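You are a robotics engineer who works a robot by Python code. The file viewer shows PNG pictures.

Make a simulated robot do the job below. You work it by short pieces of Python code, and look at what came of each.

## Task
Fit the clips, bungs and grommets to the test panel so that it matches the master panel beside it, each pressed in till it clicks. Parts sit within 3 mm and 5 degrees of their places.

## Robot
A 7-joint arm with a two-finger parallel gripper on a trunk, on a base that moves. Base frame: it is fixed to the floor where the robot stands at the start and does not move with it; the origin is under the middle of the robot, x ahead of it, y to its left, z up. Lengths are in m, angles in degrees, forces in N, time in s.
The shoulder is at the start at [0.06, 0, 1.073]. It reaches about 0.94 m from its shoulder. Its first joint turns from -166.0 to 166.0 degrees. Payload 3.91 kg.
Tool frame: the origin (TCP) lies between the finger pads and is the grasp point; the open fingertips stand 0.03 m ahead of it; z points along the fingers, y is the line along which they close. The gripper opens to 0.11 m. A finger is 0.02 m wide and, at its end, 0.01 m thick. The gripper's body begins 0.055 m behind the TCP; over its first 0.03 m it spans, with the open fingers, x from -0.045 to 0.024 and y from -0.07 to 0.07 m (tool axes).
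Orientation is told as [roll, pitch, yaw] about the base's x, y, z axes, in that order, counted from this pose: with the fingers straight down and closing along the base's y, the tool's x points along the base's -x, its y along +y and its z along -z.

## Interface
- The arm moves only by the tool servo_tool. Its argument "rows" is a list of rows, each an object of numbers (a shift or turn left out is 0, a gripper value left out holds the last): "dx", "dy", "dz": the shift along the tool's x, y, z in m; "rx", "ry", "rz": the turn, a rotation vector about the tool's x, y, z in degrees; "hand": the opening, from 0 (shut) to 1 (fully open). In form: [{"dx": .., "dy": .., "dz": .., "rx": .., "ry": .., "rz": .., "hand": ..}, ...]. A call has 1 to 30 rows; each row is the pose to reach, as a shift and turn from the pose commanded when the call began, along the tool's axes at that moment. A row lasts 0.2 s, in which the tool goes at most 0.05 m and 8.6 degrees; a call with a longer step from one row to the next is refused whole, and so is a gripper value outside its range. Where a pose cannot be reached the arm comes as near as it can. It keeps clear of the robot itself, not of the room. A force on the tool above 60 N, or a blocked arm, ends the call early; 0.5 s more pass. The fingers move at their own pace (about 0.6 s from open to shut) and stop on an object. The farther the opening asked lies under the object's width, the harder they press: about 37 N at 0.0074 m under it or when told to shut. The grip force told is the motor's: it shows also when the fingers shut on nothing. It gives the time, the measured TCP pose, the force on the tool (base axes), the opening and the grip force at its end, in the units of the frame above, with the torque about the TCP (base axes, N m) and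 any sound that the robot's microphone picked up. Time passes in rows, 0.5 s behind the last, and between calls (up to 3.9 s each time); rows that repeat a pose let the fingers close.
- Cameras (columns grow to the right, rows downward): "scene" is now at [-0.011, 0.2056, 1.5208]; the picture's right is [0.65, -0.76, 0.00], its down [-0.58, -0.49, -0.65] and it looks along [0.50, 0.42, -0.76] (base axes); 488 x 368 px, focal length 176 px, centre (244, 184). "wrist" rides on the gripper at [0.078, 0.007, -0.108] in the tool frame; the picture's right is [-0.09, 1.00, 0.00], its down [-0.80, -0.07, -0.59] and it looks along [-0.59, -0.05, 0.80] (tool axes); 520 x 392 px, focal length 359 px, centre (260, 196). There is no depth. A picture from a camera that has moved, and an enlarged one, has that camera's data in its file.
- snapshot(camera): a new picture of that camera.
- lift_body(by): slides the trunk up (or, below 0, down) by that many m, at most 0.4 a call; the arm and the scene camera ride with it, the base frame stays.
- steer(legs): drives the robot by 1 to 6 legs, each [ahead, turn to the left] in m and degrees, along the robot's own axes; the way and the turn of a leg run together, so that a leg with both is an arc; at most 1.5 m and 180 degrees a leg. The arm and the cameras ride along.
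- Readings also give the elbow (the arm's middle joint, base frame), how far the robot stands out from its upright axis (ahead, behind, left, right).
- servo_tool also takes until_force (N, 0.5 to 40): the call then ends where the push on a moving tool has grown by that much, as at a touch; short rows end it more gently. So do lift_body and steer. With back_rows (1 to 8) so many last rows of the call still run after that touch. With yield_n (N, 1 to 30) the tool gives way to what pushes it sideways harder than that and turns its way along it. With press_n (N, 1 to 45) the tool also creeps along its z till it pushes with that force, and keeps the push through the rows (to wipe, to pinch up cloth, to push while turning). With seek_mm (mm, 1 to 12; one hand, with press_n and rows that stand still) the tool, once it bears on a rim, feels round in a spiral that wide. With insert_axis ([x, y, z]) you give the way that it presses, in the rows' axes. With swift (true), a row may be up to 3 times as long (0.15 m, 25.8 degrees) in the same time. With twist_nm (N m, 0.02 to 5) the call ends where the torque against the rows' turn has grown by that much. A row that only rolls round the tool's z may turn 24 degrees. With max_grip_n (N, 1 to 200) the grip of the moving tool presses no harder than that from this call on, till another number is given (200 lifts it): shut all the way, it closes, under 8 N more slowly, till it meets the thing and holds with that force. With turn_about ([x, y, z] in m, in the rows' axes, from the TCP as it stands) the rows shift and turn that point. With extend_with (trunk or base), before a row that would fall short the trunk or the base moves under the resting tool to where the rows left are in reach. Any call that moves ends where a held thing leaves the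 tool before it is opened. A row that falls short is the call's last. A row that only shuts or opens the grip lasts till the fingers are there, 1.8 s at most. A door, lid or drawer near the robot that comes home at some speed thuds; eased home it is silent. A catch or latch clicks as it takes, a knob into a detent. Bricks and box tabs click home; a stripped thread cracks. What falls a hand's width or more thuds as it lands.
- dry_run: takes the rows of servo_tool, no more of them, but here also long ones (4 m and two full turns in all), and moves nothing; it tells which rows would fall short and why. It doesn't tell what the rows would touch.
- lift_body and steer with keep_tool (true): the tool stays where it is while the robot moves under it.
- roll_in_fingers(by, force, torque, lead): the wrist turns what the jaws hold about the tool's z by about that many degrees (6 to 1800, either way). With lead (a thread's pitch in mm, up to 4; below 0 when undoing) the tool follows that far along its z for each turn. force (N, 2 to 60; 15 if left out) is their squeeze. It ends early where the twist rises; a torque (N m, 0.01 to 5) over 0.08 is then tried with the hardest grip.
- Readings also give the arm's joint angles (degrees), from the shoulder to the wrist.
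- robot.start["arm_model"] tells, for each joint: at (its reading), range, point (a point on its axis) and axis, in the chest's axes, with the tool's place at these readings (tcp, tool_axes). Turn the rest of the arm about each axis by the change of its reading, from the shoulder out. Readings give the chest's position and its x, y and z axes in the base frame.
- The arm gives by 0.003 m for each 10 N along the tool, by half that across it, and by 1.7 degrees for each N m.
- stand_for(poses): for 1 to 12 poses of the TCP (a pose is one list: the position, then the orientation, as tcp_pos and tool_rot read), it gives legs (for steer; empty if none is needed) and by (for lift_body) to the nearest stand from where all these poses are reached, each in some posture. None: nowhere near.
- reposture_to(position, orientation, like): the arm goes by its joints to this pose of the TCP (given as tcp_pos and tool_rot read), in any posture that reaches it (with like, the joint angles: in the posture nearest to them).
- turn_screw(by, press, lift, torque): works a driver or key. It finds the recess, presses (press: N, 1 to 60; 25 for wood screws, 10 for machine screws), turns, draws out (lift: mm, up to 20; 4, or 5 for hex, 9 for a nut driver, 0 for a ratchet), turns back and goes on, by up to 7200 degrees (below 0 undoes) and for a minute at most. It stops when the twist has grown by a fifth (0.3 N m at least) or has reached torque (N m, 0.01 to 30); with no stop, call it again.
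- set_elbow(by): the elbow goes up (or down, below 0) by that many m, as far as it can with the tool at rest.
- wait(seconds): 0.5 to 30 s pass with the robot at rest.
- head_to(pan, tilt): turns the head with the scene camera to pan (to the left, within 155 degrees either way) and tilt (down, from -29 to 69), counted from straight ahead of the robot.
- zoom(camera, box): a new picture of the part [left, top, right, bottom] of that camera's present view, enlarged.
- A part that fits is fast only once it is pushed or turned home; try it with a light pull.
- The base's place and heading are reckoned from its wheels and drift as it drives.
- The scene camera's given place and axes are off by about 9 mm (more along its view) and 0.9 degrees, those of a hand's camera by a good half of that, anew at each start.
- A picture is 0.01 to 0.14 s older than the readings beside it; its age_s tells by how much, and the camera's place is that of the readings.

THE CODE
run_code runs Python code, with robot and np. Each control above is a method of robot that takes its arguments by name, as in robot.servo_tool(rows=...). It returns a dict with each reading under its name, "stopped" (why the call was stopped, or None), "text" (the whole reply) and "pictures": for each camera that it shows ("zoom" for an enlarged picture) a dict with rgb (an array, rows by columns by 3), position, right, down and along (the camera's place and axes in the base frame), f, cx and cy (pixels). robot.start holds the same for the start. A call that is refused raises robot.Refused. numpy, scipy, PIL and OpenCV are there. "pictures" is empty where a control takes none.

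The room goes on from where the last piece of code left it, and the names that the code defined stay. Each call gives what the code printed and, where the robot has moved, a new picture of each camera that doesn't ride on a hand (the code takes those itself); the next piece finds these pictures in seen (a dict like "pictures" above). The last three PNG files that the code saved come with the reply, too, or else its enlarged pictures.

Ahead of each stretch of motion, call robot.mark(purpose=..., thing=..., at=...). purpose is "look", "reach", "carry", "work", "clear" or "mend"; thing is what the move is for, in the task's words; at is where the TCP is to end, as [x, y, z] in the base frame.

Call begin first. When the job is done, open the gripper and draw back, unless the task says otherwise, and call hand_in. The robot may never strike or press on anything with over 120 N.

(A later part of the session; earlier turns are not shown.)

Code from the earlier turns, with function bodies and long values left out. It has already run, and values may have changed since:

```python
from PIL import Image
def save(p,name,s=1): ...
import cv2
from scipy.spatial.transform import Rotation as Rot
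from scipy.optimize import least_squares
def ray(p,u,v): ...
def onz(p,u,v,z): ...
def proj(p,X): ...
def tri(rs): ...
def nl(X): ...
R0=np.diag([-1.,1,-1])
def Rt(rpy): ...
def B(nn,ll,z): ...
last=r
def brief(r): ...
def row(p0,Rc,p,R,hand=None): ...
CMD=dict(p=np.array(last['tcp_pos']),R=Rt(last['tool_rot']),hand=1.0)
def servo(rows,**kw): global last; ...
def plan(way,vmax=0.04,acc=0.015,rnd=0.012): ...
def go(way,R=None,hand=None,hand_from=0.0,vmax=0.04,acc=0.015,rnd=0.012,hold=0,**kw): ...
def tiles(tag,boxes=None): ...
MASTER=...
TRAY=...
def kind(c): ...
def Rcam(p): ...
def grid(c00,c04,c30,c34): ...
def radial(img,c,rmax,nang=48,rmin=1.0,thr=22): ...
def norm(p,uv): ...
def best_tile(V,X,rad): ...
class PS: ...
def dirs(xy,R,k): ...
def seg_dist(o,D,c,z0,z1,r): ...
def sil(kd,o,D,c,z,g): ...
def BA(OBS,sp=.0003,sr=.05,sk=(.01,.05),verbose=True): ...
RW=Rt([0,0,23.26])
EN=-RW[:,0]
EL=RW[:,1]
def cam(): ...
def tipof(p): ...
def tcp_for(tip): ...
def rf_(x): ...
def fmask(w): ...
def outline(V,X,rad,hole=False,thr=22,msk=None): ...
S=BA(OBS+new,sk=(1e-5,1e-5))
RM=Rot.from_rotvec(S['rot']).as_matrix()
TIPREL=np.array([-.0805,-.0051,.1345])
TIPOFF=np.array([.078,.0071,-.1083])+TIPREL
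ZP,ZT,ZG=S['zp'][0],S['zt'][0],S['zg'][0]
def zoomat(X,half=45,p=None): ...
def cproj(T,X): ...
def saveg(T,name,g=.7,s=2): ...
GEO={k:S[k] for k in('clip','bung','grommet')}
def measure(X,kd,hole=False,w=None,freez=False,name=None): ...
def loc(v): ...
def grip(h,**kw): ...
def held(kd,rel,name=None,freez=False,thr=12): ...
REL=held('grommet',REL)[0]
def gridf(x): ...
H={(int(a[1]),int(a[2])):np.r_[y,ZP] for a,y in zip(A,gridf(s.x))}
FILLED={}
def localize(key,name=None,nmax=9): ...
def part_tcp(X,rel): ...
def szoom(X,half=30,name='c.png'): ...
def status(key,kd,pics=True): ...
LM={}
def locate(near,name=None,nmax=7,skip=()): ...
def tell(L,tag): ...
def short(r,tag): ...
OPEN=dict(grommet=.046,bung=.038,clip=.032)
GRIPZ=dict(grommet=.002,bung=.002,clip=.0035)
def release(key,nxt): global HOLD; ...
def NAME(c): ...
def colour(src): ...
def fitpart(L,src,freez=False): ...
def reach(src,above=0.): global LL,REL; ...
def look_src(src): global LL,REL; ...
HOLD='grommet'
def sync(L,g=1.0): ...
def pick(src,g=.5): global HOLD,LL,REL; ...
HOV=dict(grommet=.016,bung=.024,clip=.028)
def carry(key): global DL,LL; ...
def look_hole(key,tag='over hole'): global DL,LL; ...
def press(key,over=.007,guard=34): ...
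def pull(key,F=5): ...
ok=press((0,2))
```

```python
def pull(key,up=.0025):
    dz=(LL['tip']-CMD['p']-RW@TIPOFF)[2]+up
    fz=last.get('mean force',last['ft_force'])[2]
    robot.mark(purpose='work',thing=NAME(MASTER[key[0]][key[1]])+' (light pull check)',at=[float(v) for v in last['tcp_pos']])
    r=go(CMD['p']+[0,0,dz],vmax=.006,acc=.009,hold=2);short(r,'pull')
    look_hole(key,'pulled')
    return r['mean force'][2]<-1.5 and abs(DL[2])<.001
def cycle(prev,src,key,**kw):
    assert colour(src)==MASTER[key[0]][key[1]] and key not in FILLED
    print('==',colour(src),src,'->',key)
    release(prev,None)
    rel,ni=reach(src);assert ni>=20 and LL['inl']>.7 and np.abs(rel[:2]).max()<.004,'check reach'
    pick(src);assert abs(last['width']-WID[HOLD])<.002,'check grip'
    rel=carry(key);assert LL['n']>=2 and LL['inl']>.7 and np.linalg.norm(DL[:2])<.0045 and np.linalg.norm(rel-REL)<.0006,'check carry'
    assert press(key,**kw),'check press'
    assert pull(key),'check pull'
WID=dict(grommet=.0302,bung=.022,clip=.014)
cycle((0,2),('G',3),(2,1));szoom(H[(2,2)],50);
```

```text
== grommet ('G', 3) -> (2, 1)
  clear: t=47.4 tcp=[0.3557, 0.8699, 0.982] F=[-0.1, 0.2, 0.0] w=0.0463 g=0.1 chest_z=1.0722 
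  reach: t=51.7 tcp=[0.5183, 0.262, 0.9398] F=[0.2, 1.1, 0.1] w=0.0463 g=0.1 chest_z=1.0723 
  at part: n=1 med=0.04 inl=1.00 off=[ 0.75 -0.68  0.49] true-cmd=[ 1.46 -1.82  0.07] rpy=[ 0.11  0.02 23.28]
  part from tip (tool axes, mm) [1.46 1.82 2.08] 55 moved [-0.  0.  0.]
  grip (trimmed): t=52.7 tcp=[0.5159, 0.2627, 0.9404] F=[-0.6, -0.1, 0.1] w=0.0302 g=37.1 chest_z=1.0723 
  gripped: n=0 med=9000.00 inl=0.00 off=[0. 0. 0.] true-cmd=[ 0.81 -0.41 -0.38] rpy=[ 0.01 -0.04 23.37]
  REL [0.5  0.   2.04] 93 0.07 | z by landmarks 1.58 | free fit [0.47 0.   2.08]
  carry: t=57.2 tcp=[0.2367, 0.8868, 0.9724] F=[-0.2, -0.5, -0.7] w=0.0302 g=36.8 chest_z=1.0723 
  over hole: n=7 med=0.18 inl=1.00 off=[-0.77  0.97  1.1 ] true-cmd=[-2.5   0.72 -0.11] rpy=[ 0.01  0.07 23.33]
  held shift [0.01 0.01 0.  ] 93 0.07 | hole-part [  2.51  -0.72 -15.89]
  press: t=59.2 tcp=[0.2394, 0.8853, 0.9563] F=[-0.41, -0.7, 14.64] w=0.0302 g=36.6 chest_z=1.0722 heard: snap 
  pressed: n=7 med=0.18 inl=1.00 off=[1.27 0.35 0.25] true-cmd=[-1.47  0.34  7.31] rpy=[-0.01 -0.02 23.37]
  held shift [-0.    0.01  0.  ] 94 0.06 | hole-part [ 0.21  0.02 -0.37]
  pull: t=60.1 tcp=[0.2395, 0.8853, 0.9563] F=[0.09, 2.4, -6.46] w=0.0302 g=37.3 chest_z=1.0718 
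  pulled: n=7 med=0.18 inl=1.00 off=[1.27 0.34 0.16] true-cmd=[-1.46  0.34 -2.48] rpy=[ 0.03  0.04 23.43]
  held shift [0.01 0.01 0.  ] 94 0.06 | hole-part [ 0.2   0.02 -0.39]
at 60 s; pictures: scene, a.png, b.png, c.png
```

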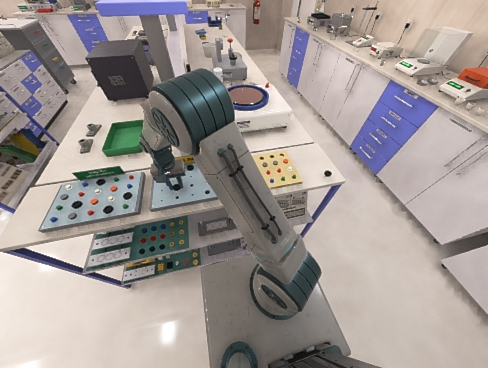

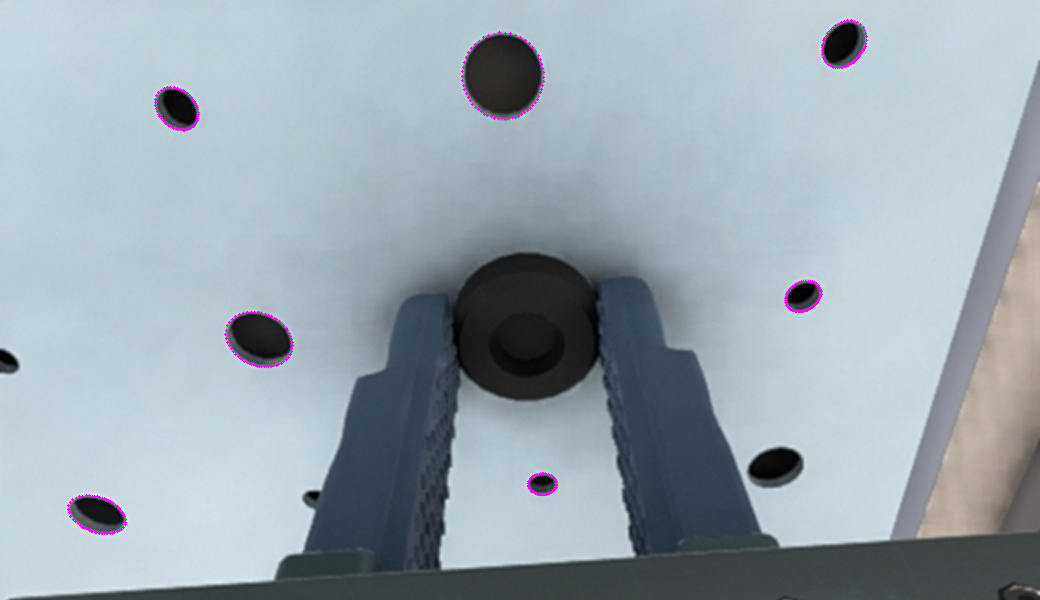

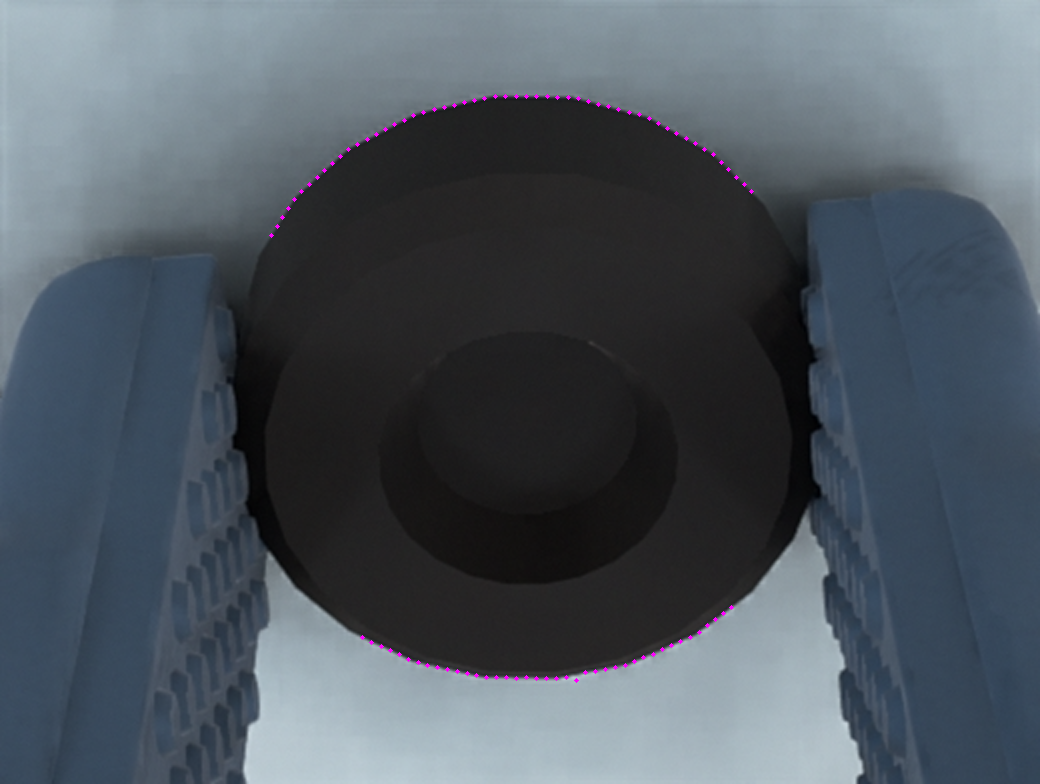

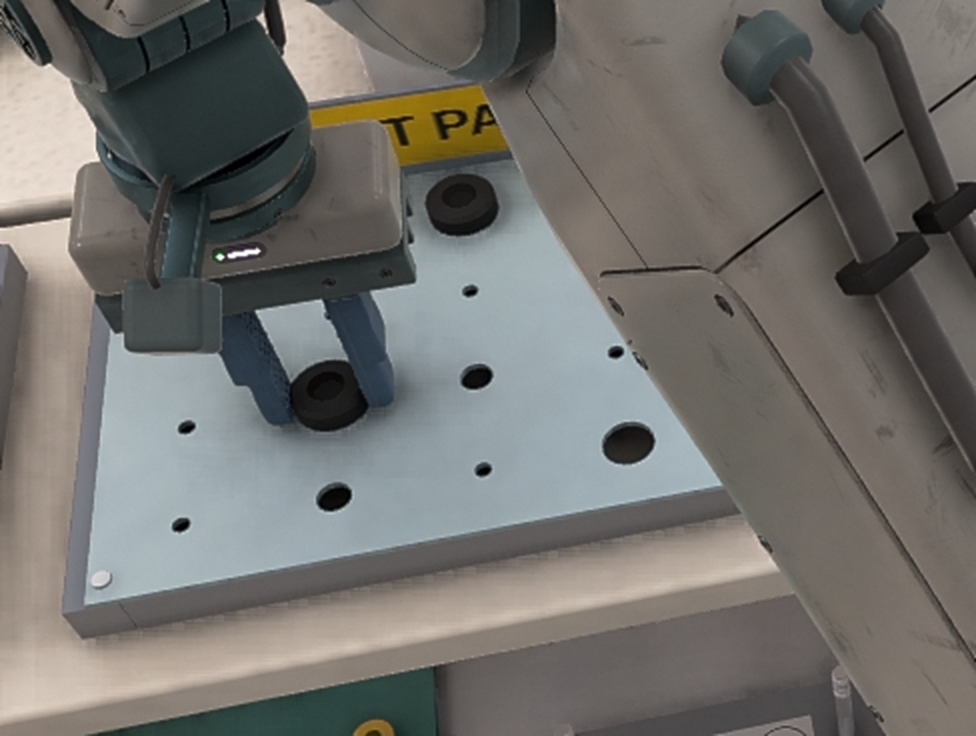

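```python
def ff(tg):
    dl=(tg-CMD['p'])@EL;return (-.0042*EN+.002*EL)*dl
def reach(src,above=0.):
    kd=LM[src]['kd'];tg=tcp_for(LM[src]['X']+[0,0,GRIPZ[kd]+above])
    robot.mark(purpose='reach',thing=NAME(colour(src)),at=tg.tolist())
    b=ff(tg);t2=tg-b;c=CMD['p'];u=(tg-c)*[1,1,0];u/=np.linalg.norm(u)
    z1=ZP+.036+TIPOFF[2]
    r=go([np.r_[(c+u*.03)[:2],z1],np.r_[t2[:2],z1],t2],hand=OPEN[kd]/.11,vmax=.045,acc=.012,rnd=.009);short(r,'reach');assert not r['stopped'];CMD['p']=tg
    return look_src(src)
def carry(key):
    kd=HOLD;hov=part_tcp(H[key]+[0,0,HOV[kd]],REL);z1=hov[2]+.026;h2=hov-ff(hov)
    robot.mark(purpose='carry',thing=NAME(MASTER[key[0]][key[1]]),at=hov.tolist())
    r=go([np.r_[CMD['p'][:2],z1],np.r_[h2[:2],z1],h2],vmax=.045,acc=.012,rnd=.009);short(r,'carry');assert not r['stopped'];CMD['p']=hov
    return look_hole(key)
CMD['p']=CMD['p']-.001*EN
cycle((2,1),('G',2),(3,3));szoom(H[(2,2)],50);
```

```text
== grommet ('G', 2) -> (3, 3)
  clear: t=62.5 tcp=[0.2399, 0.8864, 0.9829] F=[-0.7, 0.0, 0.2] w=0.0463 g=0.0 chest_z=1.0719 
  reach: t=66.9 tcp=[0.4498, 0.2504, 0.9422] F=[-0.1, -0.5, -0.5] w=0.0463 g=0.0 chest_z=1.0721 
  at part: n=1 med=0.03 inl=1.00 off=[ 0.7  -0.02  1.14] true-cmd=[1.63 0.96 1.42] rpy=[ 0.07  0.03 23.4 ]
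  part from tip (tool axes, mm) [ 1.63 -0.96  3.42] 53 moved [-0.  0.  0.]
  grip (trimmed): t=68.1 tcp=[0.4475, 0.2481, 0.9397] F=[0.3, -0.7, -0.1] w=0.0303 g=36.8 chest_z=1.0721 
  gripped: n=0 med=9000.00 inl=0.00 off=[0. 0. 0.] true-cmd=[-0.88 -0.11 -0.07] rpy=[-0.02  0.08 23.32]
  REL [-0.05 -0.15  1.72] 94 0.08 | z by landmarks 1.22 | free fit [ 0.12 -0.14  1.44]
  carry: t=72.1 tcp=[0.2386, 0.7547, 0.9719] F=[0.4, 0.2, -0.1] w=0.0303 g=36.5 chest_z=1.0721 
  over hole: n=4 med=0.14 inl=0.99 off=[1.01 0.18 1.03] true-cmd=[-1.53 -1.    0.01] rpy=[-0.01  0.03 23.45]
  held shift [-0. -0. -0.] 73 0.11 | hole-part [  1.53   1.   -16.01]
  press: t=74.1 tcp=[0.2414, 0.7555, 0.9545] F=[-2.91, -1.49, 19.64] w=0.0296 g=36.3 chest_z=1.0719 heard: snap 
  pressed: n=3 med=0.18 inl=1.00 off=[ 0.91 -0.09  0.44] true-cmd=[-0.73 -0.48  6.98] rpy=[-0.    0.06 23.5 ]
  held shift [-0.01 -0.01 -0.  ] 94 0.06 | hole-part [-0.03 -0.03  0.02]
  pull: t=75.0 tcp=[0.2415, 0.7555, 0.9545] F=[-2.55, -0.32, -4.22] w=0.0301 g=36.3 chest_z=1.0725 
  pulled: n=3 med=0.18 inl=1.00 off=[ 0.86 -0.13  0.5 ] true-cmd=[-0.73 -0.48 -2.48] rpy=[-0.03  0.15 23.51]
  held shift [-0.02 -0.   -0.  ] 94 0.06 | hole-part [-0.03 -0.02 -0.  ]
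at 75 s; pictures: scene, a.png, b.png, c.png
```

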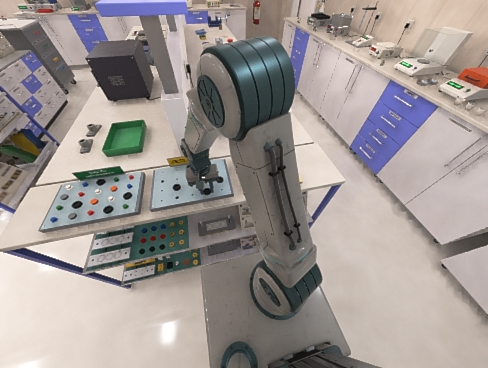

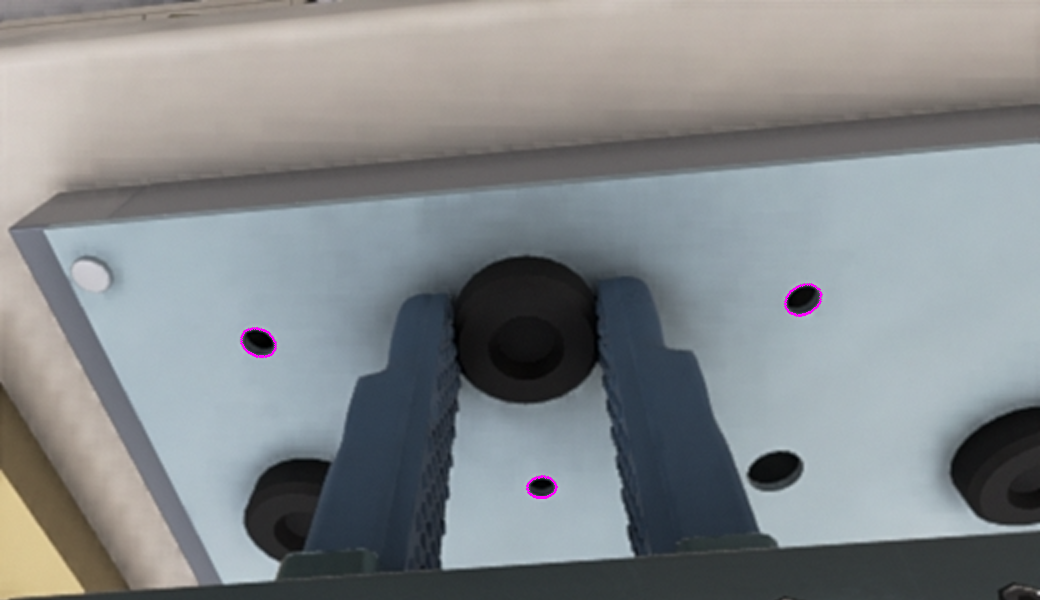

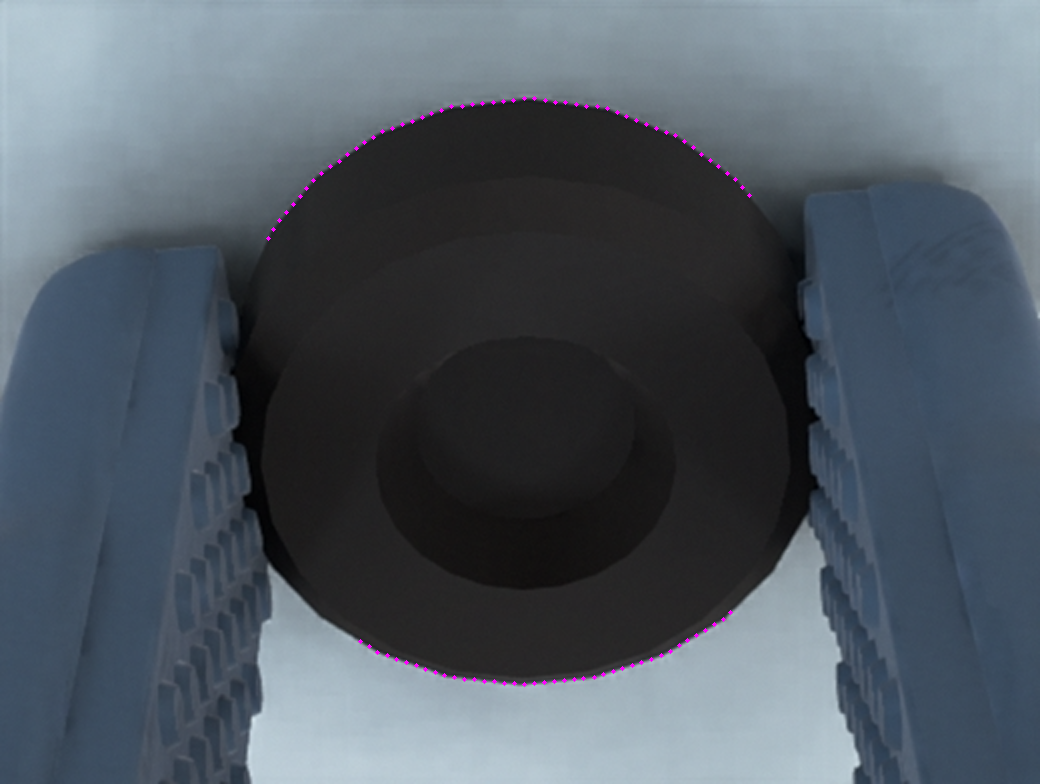

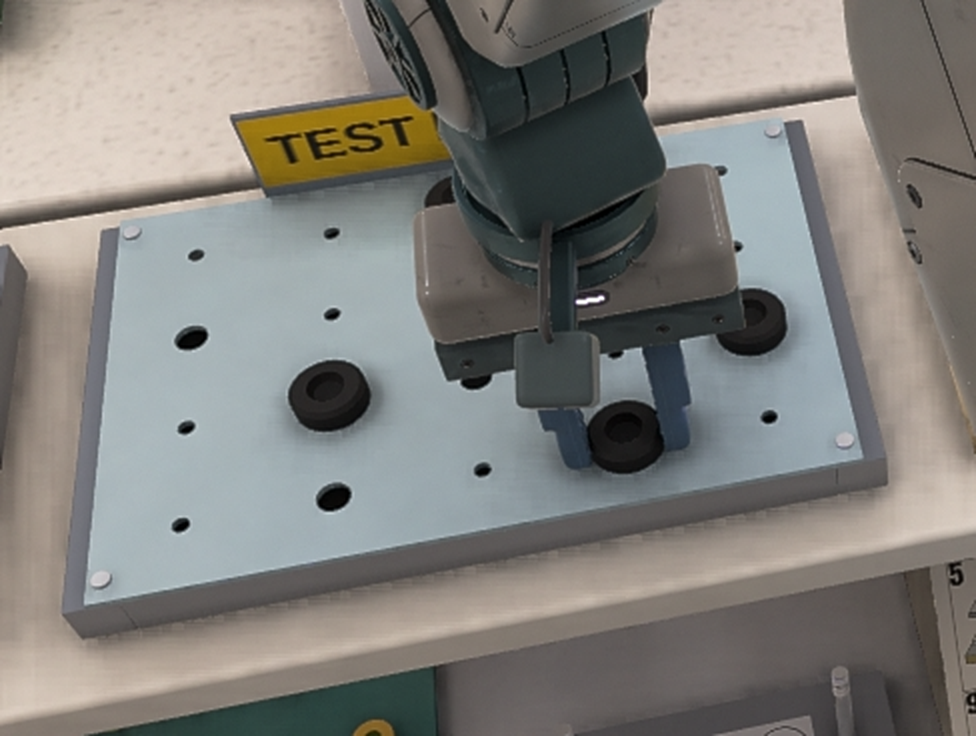

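```python
CMD['p']=CMD['p']-.0003*EN
release((3,3),None)
reach(('K',0,0))
save(zoomat(LM[('K',1,0)]['X']+[0,0,.004],50),'b.png',2)
szoom(LM[('K',2,0)]['X'],40);
```

```text
clear: t=76.9 tcp=[0.2412, 0.7565, 0.9823] F=[0.3, -0.4, -0.8] w=0.0461 g=0.1 chest_z=1.0727 
  reach: t=79.3 tcp=[0.4488, 0.6538, 0.9467] F=[-0.2, 0.1, -0.3] w=0.0382 g=0.0 chest_z=1.0727 
  at part: n=5 med=0.07 inl=0.99 off=[-0.1   1.28  0.73] true-cmd=[ 0.78  0.59 -1.04] rpy=[-0.12  0.15 23.49]
  part from tip (tool axes, mm) [ 0.76 -0.63  0.97] 51 moved [ 0.03 -0.04  0.  ]
at 79 s; pictures: scene, a.png, b.png, c.png
```

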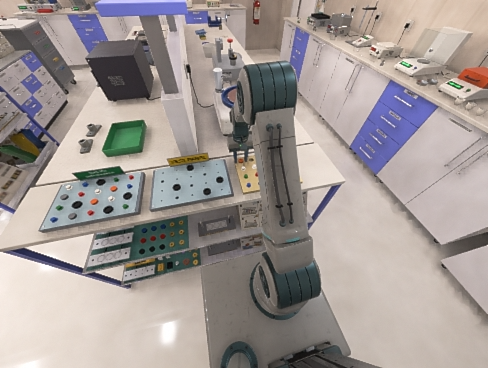

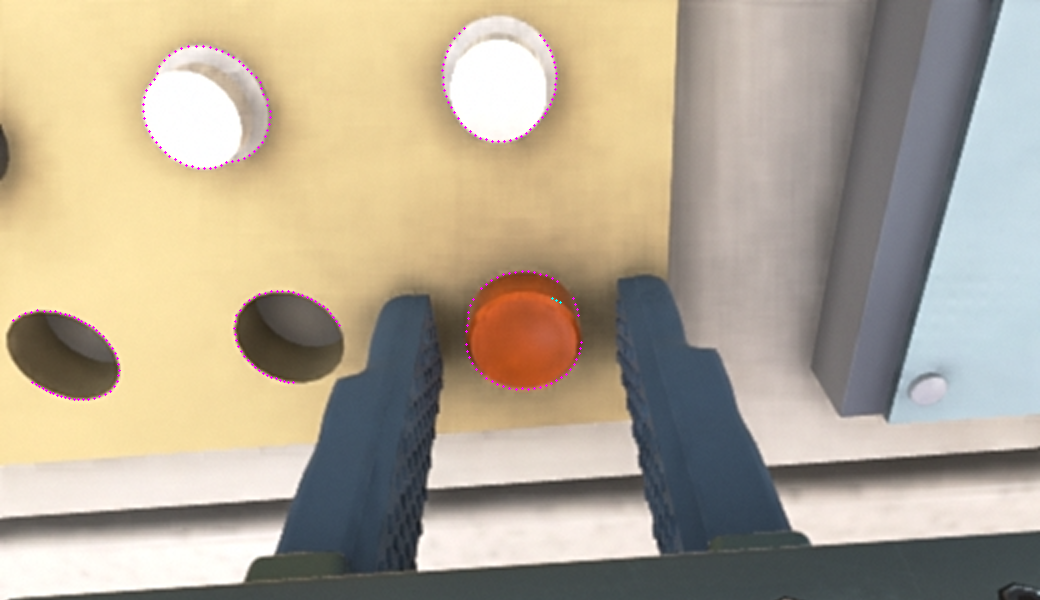

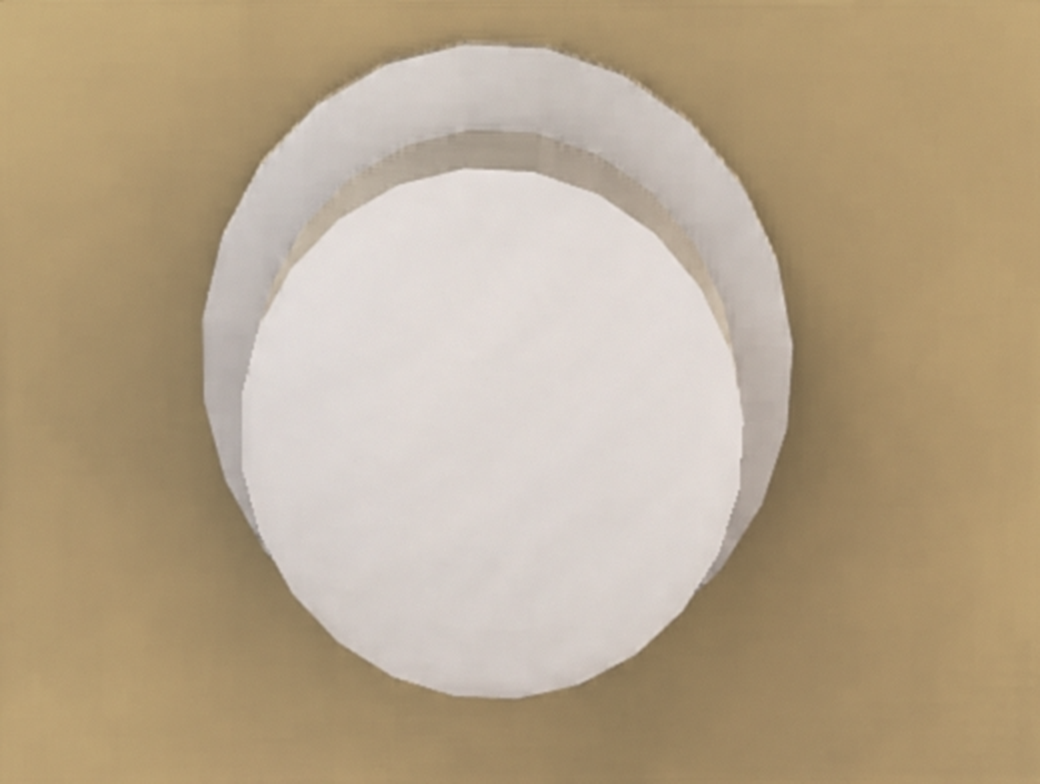

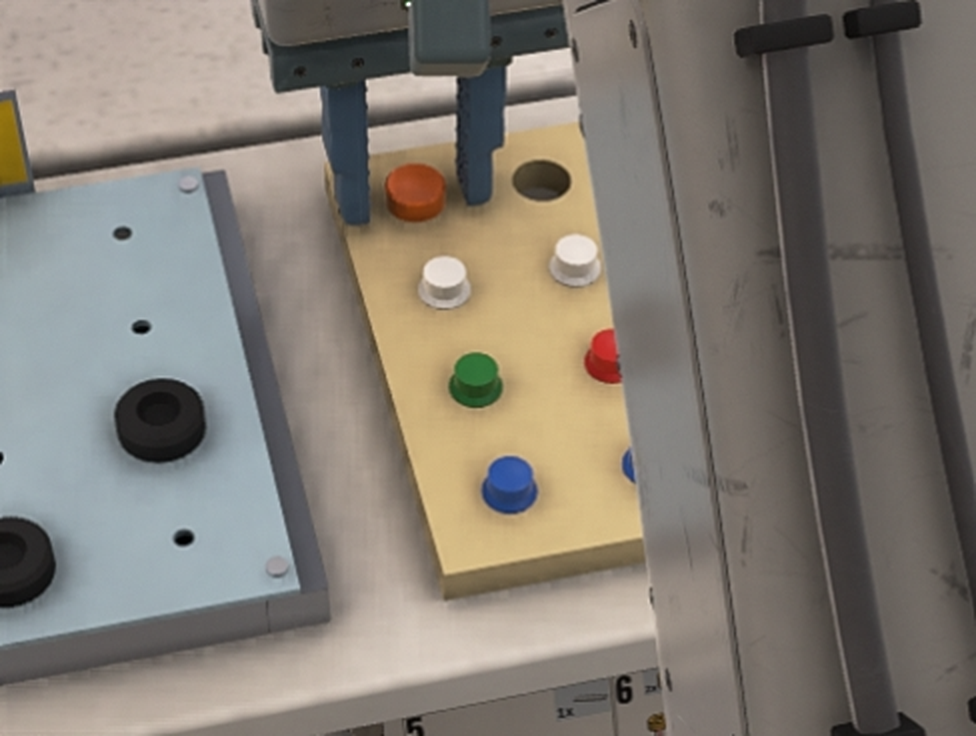

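```python
KX={k:v['X'].copy() for k,v in LM.items() if k[0]=='K'}
pick(('K',0,0))
assert abs(last['width']-.022)<.002
carry((1,3));szoom(H[(1,3)]+[0,0,.01]);
```

```text
grip (trimmed): t=80.0 tcp=[0.4474, 0.6535, 0.9472] F=[-0.2, -0.1, -0.5] w=0.0225 g=37.1 chest_z=1.0727 
  gripped: n=4 med=0.06 inl=1.00 off=[1.21 0.25 0.71] true-cmd=[ 0.1   0.33 -0.42] rpy=[-0.1   0.12 23.48]
  REL [-0.38 -0.03  2.1 ] 88 0.12 | z by landmarks 2.1 | free fit [0.09 0.02 1.32]
  carry: t=82.3 tcp=[0.3309, 0.7954, 0.9811] F=[0.4, -0.8, -0.3] w=0.0225 g=36.8 chest_z=1.0727 
  over hole: n=7 med=0.15 inl=1.00 off=[-0.79  1.21  0.06] true-cmd=[-0.68  0.54  0.74] rpy=[-0.1   0.12 23.46]
  held shift [ 0.02  0.04 -0.  ] 84 0.08 | hole-part [  0.68  -0.53 -24.74]
at 82 s; pictures: scene, a.png, b.png, c.png
```

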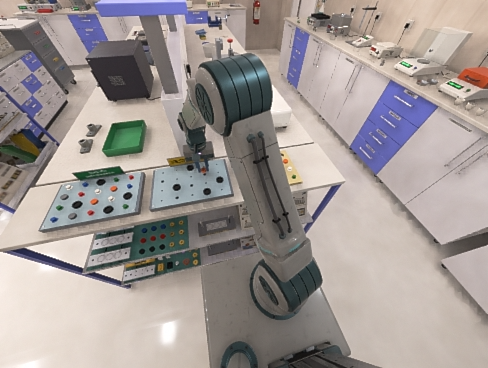

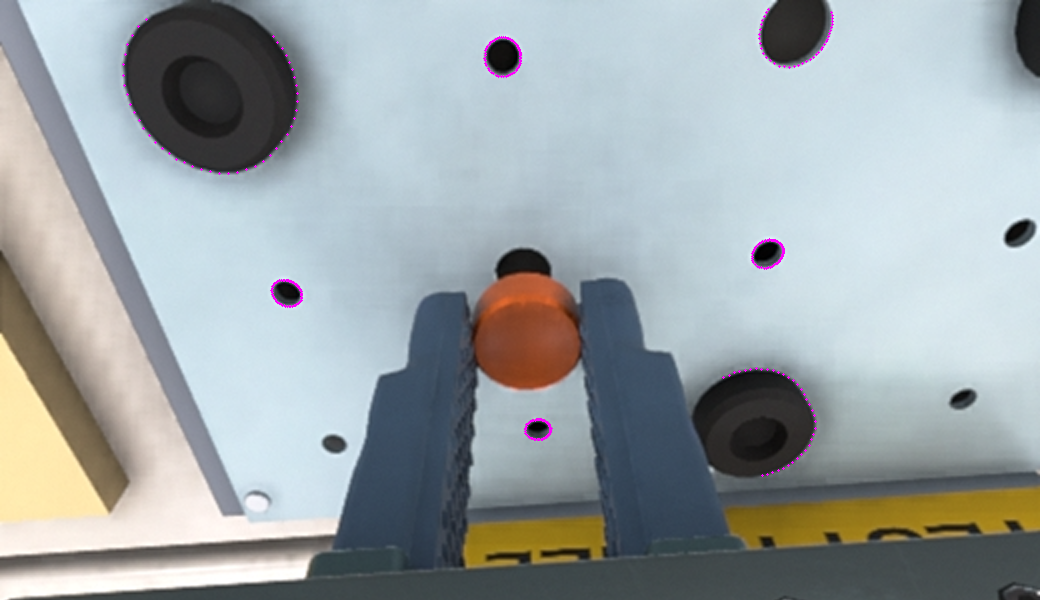

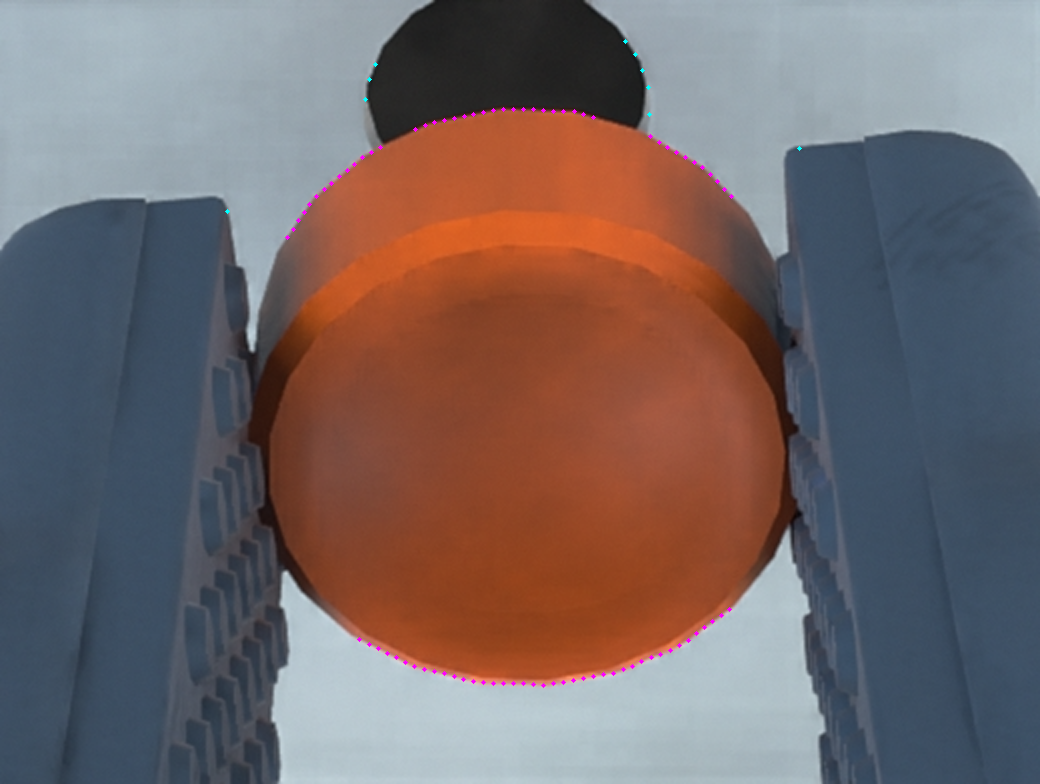

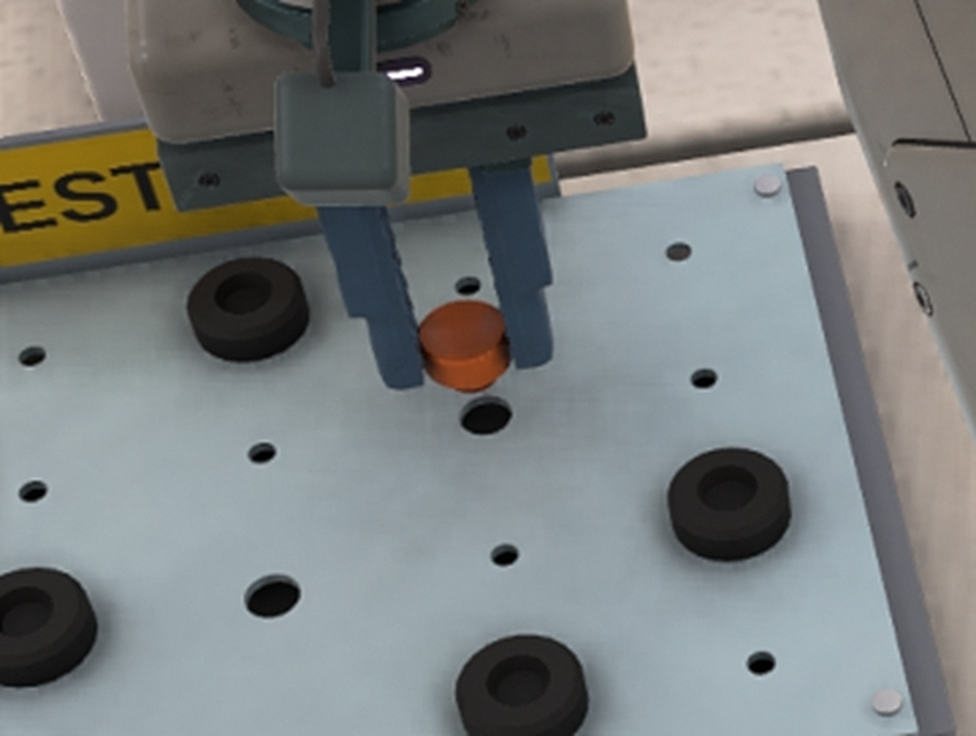

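```python
ok=press((1,3),over=.008);print(ok)
if ok: print(pull((1,3)))
```

```text
press: t=84.9 tcp=[0.3335, 0.7946, 0.9556] F=[-3.16, -1.82, 18.45] w=0.0225 g=37.0 chest_z=1.0717 heard: snap 
  pressed: n=7 med=0.17 inl=1.00 off=[-0.62 -0.58  0.47] true-cmd=[-0.37  0.27  8.25] rpy=[ 0.05  0.01 23.56]
  held shift [-0.02  0.01 -0.  ] 90 0.07 | hole-part [ 0.02 -0.01  0.12]
True
  pull: t=85.8 tcp=[0.3336, 0.7947, 0.9557] F=[-2.61, -1.35, -4.06] w=0.0225 g=37.2 chest_z=1.0718 
  pulled: n=7 med=0.17 inl=1.00 off=[-0.99 -0.37  0.3 ] true-cmd=[-0.31  0.26 -2.47] rpy=[-0.01  0.23 23.56]
  held shift [0.   0.02 0.  ] 91 0.08 | hole-part [-0.03  0.    0.1 ]
True
at 86 s; pictures: scene, a.png, b.png
```

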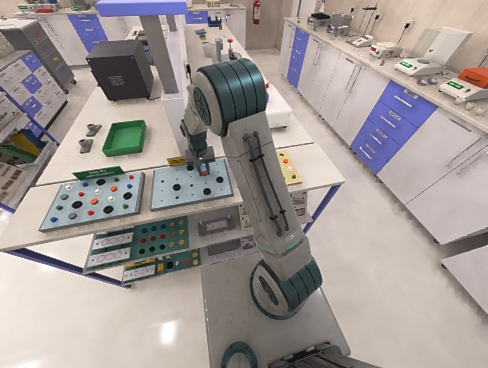

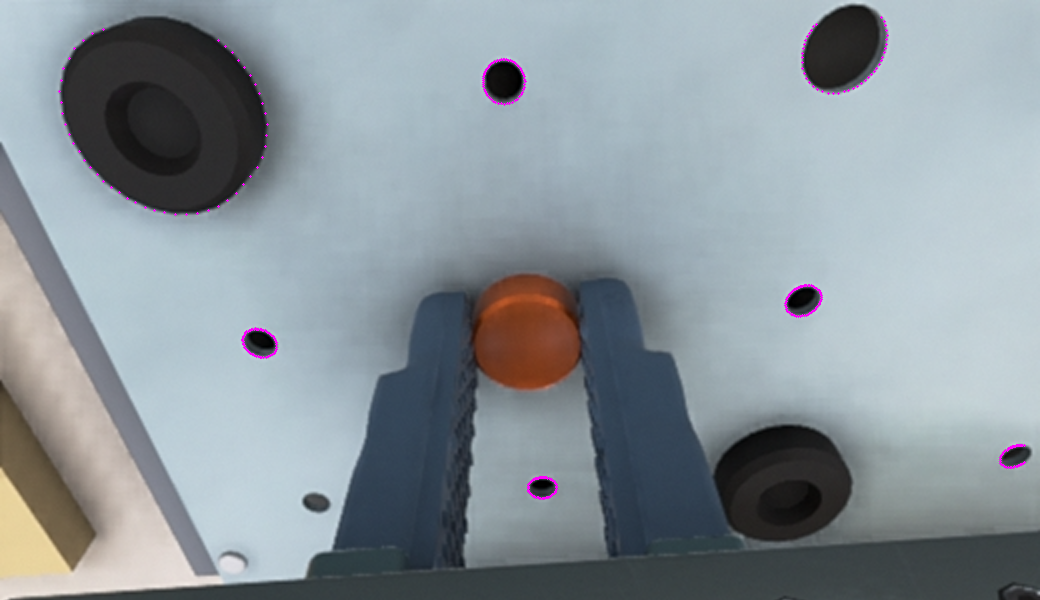

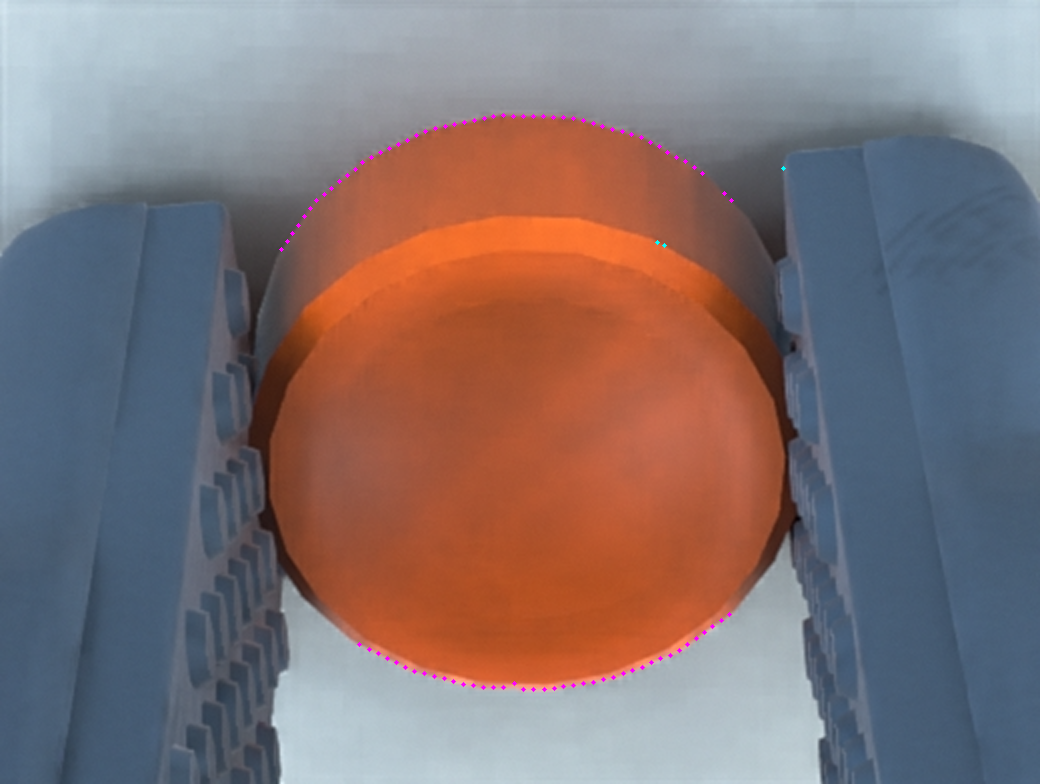

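```python
HOV['bung']=.018;GRIPZ['bung']=.0026;WID['bung']=.0225
def pick(src,g=.5):
    global REL,HOLD,LL
    kd=LM[src]['kd'];X=LL['tip']+LL['R']@REL;dv=X+[0,0,GRIPZ[kd]]-LL['tip'];sync(LL,g);e=loc(dv)
    robot.mark(purpose='reach',thing=NAME(colour(src)),at=(CMD['p']+dv).tolist())
    moved=abs(e[0])>2 or abs(e[1])>1.1 or abs(e[2])>1.1
    if moved:
        a=row(CMD['p'],CMD['R'],CMD['p']+dv,CMD['R']);rows=[a,dict(a,hand=0.)];CMD['p']=CMD['p']+dv;rel0=np.array([0,0,GRIPZ[kd]])
    else: rows=[dict(hand=0.)];rel0=REL*[1,0,1]
    r=servo(rows);CMD['hand']=0;short(r,'grip'+(' (trimmed)' if moved else ''));assert not r['stopped']
    HOLD=kd
    LL=locate(src,skip=[src]);tell(LL,'gripped');zl=(LL['tip'][2]-X[2])
    if LL['n']>=2: rel0[2]=zl if moved else (zl+rel0[2])/2
    REL,ni,rms=held(kd,rel0,'b.png');print('  REL',np.round(REL*1e3,2),ni,round(rms,2),'| z by landmarks',round(zl*1e3,2))
    del LM[src]
def press(key,over=.008,guard=34):
    kd=HOLD;dl=DL-.0003*EN;sync(LL,.5);c0=CMD['p'].copy()
    robot.mark(purpose='work',thing=NAME(MASTER[key[0]][key[1]]),at=(c0+dl).tolist())
    r=go([c0+[dl[0],dl[1],-.002],c0+dl+[0,0,-over]],vmax=.004,acc=.004,rnd=.0008,hold=2,until_force=guard);short(r,'press');CMD['R']=RW
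    rel=look_hole(key,'pressed')
    return ('snap' in r['text'] or 'click' in r['text']) and not r['stopped'] and abs(DL[2])<.0009 and np.linalg.norm(DL[:2])<.001
cycle((1,3),('K',1,4),(2,2));szoom(H[(2,2)],50);
```

```text
== orange ('K', 1, 4) -> (2, 2)
  clear: t=87.7 tcp=[0.3332, 0.7956, 0.9823] F=[0.0, -0.2, -0.8] w=0.0382 g=0.0 chest_z=1.0721 
  reach: t=90.8 tcp=[0.485, 0.4438, 0.9485] F=[-0.2, 0.1, 0.3] w=0.0382 g=0.0 chest_z=1.0721 
  at part: n=6 med=0.06 inl=0.98 off=[ 0.57 -1.16  1.06] true-cmd=[ 0.85  1.29 -0.24] rpy=[ 0.04  0.17 23.56]
  part from tip (tool axes, mm) [ 0.78 -1.23  2.36] 47 moved [0.07 0.06 0.  ]
  grip (trimmed): t=91.5 tcp=[0.4845, 0.4408, 0.9476] F=[-0.8, 0.5, -0.3] w=0.0226 g=36.8 chest_z=1.0721 
  gripped: n=5 med=0.06 inl=0.98 off=[ 1.31 -0.09  1.38] true-cmd=[ 1.25 -0.37 -0.8 ] rpy=[ 0.02  0.14 23.55]
  REL [ 0.83 -0.04  1.92] 90 0.13 | z by landmarks 1.92
  carry: t=94.9 tcp=[0.2648, 0.8305, 0.9719] F=[0.1, 0.2, 0.1] w=0.0226 g=36.9 chest_z=1.0721 
  over hole: n=7 med=0.16 inl=1.00 off=[-0.7   0.25  0.13] true-cmd=[ 0.44 -1.33 -1.12] rpy=[-0.04  0.12 23.53]
  held shift [-0.03  0.01 -0.  ] 64 0.08 | hole-part [ -0.43   1.33 -16.88]
  press: t=97.0 tcp=[0.2631, 0.8323, 0.9561] F=[1.12, 0.11, 16.12] w=0.0226 g=37.6 chest_z=1.0716 heard: snap 
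  pressed: n=7 med=0.14 inl=1.00 off=[-0.21  0.01  1.05] true-cmd=[ 0.46 -0.7   7.21] rpy=[-0.02 -0.15 23.46]
  held shift [-0.02  0.02  0.  ] 92 0.08 | hole-part [0.05 0.04 0.23]
  pull: t=97.9 tcp=[0.2632, 0.8324, 0.9561] F=[3.24, 0.58, -4.0] w=0.0226 g=36.8 chest_z=1.0719 
  pulled: n=7 med=0.11 inl=1.00 off=[0.58 1.03 0.98] true-cmd=[ 0.44 -0.74 -2.49] rpy=[-0.04  0.01 23.48]
  held shift [-0.01  0.01 -0.  ] 92 0.08 | hole-part [0.08 0.08 0.22]
at 98 s; pictures: scene, a.png, b.png, c.png
```

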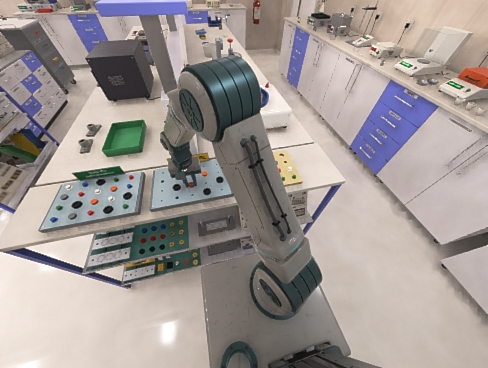

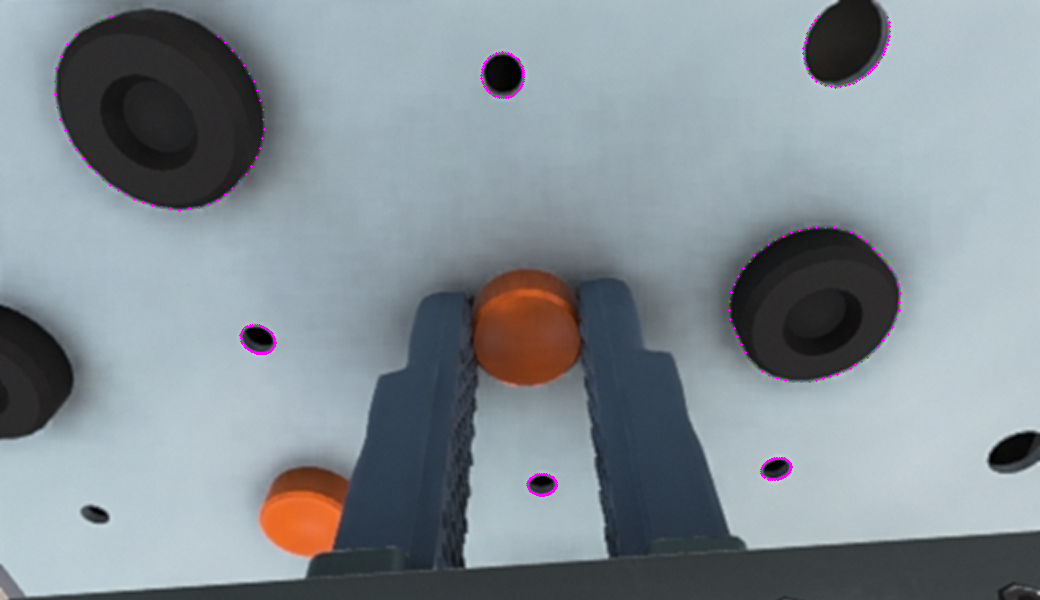

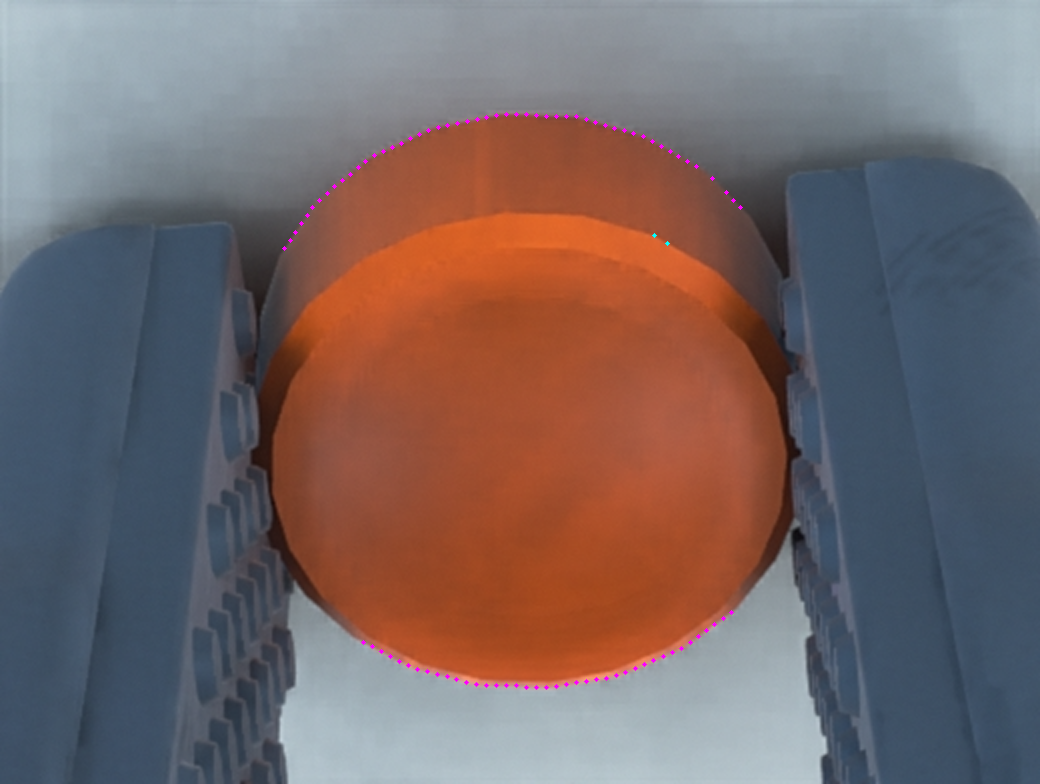

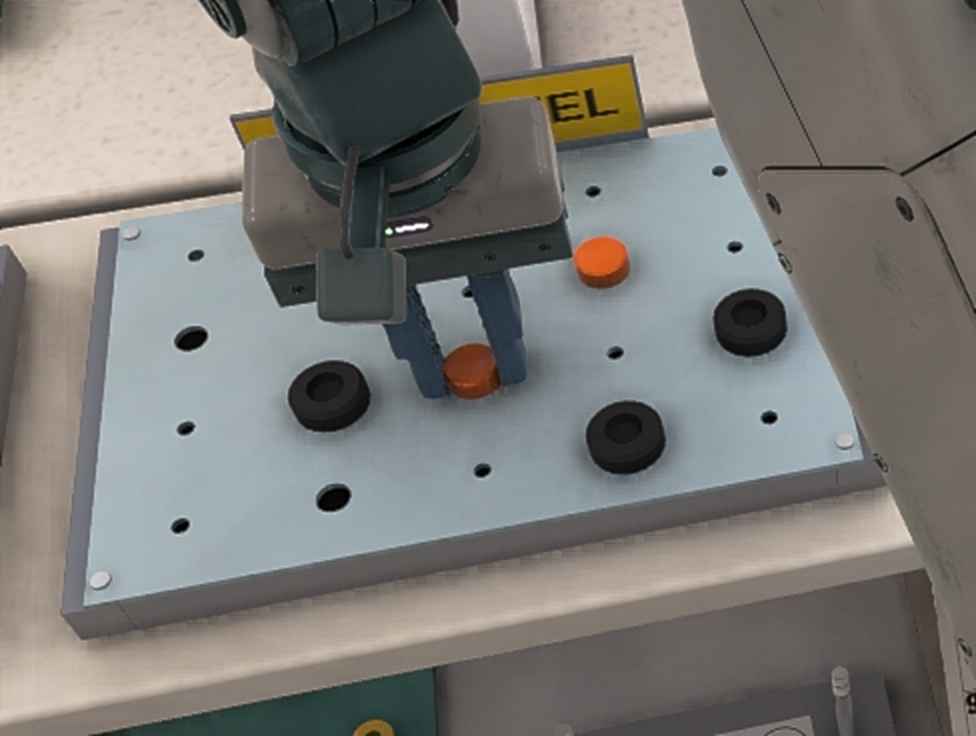

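```python
def ff(tg):
    dl=(tg-CMD['p'])@EL;return (-.0045*EN-.0008*EL)*dl
CMD['p']=CMD['p']-.0006*EL
cycle((2,2),('K',1,3),(1,0));szoom(H[(2,2)],50);
```

```text
== grey ('K', 1, 3) -> (1, 0)
  clear: t=99.7 tcp=[0.2631, 0.8305, 0.9826] F=[-0.3, -0.1, -0.1] w=0.0383 g=0.1 chest_z=1.0721 
  reach: t=102.9 tcp=[0.4636, 0.4902, 0.9482] F=[-0.1, 0.3, 1.4] w=0.0383 g=0.1 chest_z=1.0721 
  at part: n=7 med=0.06 inl=0.99 off=[0.77 0.51 1.02] true-cmd=[-0.09 -0.08  0.4 ] rpy=[ 0.02  0.12 23.52]
  part from tip (tool axes, mm) [-0.1   0.17  3.  ] 52 moved [-0.    0.09  0.  ]
  grip: t=103.4 tcp=[0.4635, 0.4904, 0.9484] F=[-0.12, -0.02, 0.03] w=0.0223 g=36.7 chest_z=1.0721 
  gripped: n=6 med=0.06 inl=0.98 off=[0.78 0.65 1.08] true-cmd=[-0.04  0.17  0.39] rpy=[-0.01  0.1  23.53]
  REL [-0.09  0.01  3.09] 81 0.08 | z by landmarks 3.19
  carry: t=107.3 tcp=[0.2624, 0.9611, 0.9744] F=[-0.4, -0.6, 0.7] w=0.0223 g=37.1 chest_z=1.0721 
  over hole: n=6 med=0.14 inl=0.97 off=[-1.25 -0.35  1.06] true-cmd=[ 0.21 -1.16 -0.76] rpy=[ 0.02  0.26 23.46]
  held shift [-0.01 -0.01 -0.  ] 65 0.07 | hole-part [ -0.19   1.16 -17.24]
  press: t=109.4 tcp=[0.2613, 0.9603, 0.9577] F=[1.75, -3.07, 14.81] w=0.0223 g=36.6 chest_z=1.0719 heard: snap 
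  pressed: n=5 med=0.15 inl=0.99 off=[-0.35 -0.42  0.93] true-cmd=[ 0.28 -0.52  7.62] rpy=[-0.04 -0.16 23.42]
  held shift [ 0.01 -0.01 -0.  ] 78 0.09 | hole-part [ 0.1  -0.05  0.  ]
  pull: t=110.3 tcp=[0.2613, 0.9604, 0.9578] F=[4.17, -1.36, -5.68] w=0.0223 g=36.9 chest_z=1.072 
  pulled: n=5 med=0.15 inl=0.99 off=[ 0.32 -0.55  0.3 ] true-cmd=[ 0.25 -0.51 -2.48] rpy=[-0.21 -0.05 23.44]
  held shift [ 0.    0.01 -0.  ] 79 0.08 | hole-part [ 0.14 -0.06 -0.02]
at 110 s; pictures: scene, a.png, b.png, c.png
```

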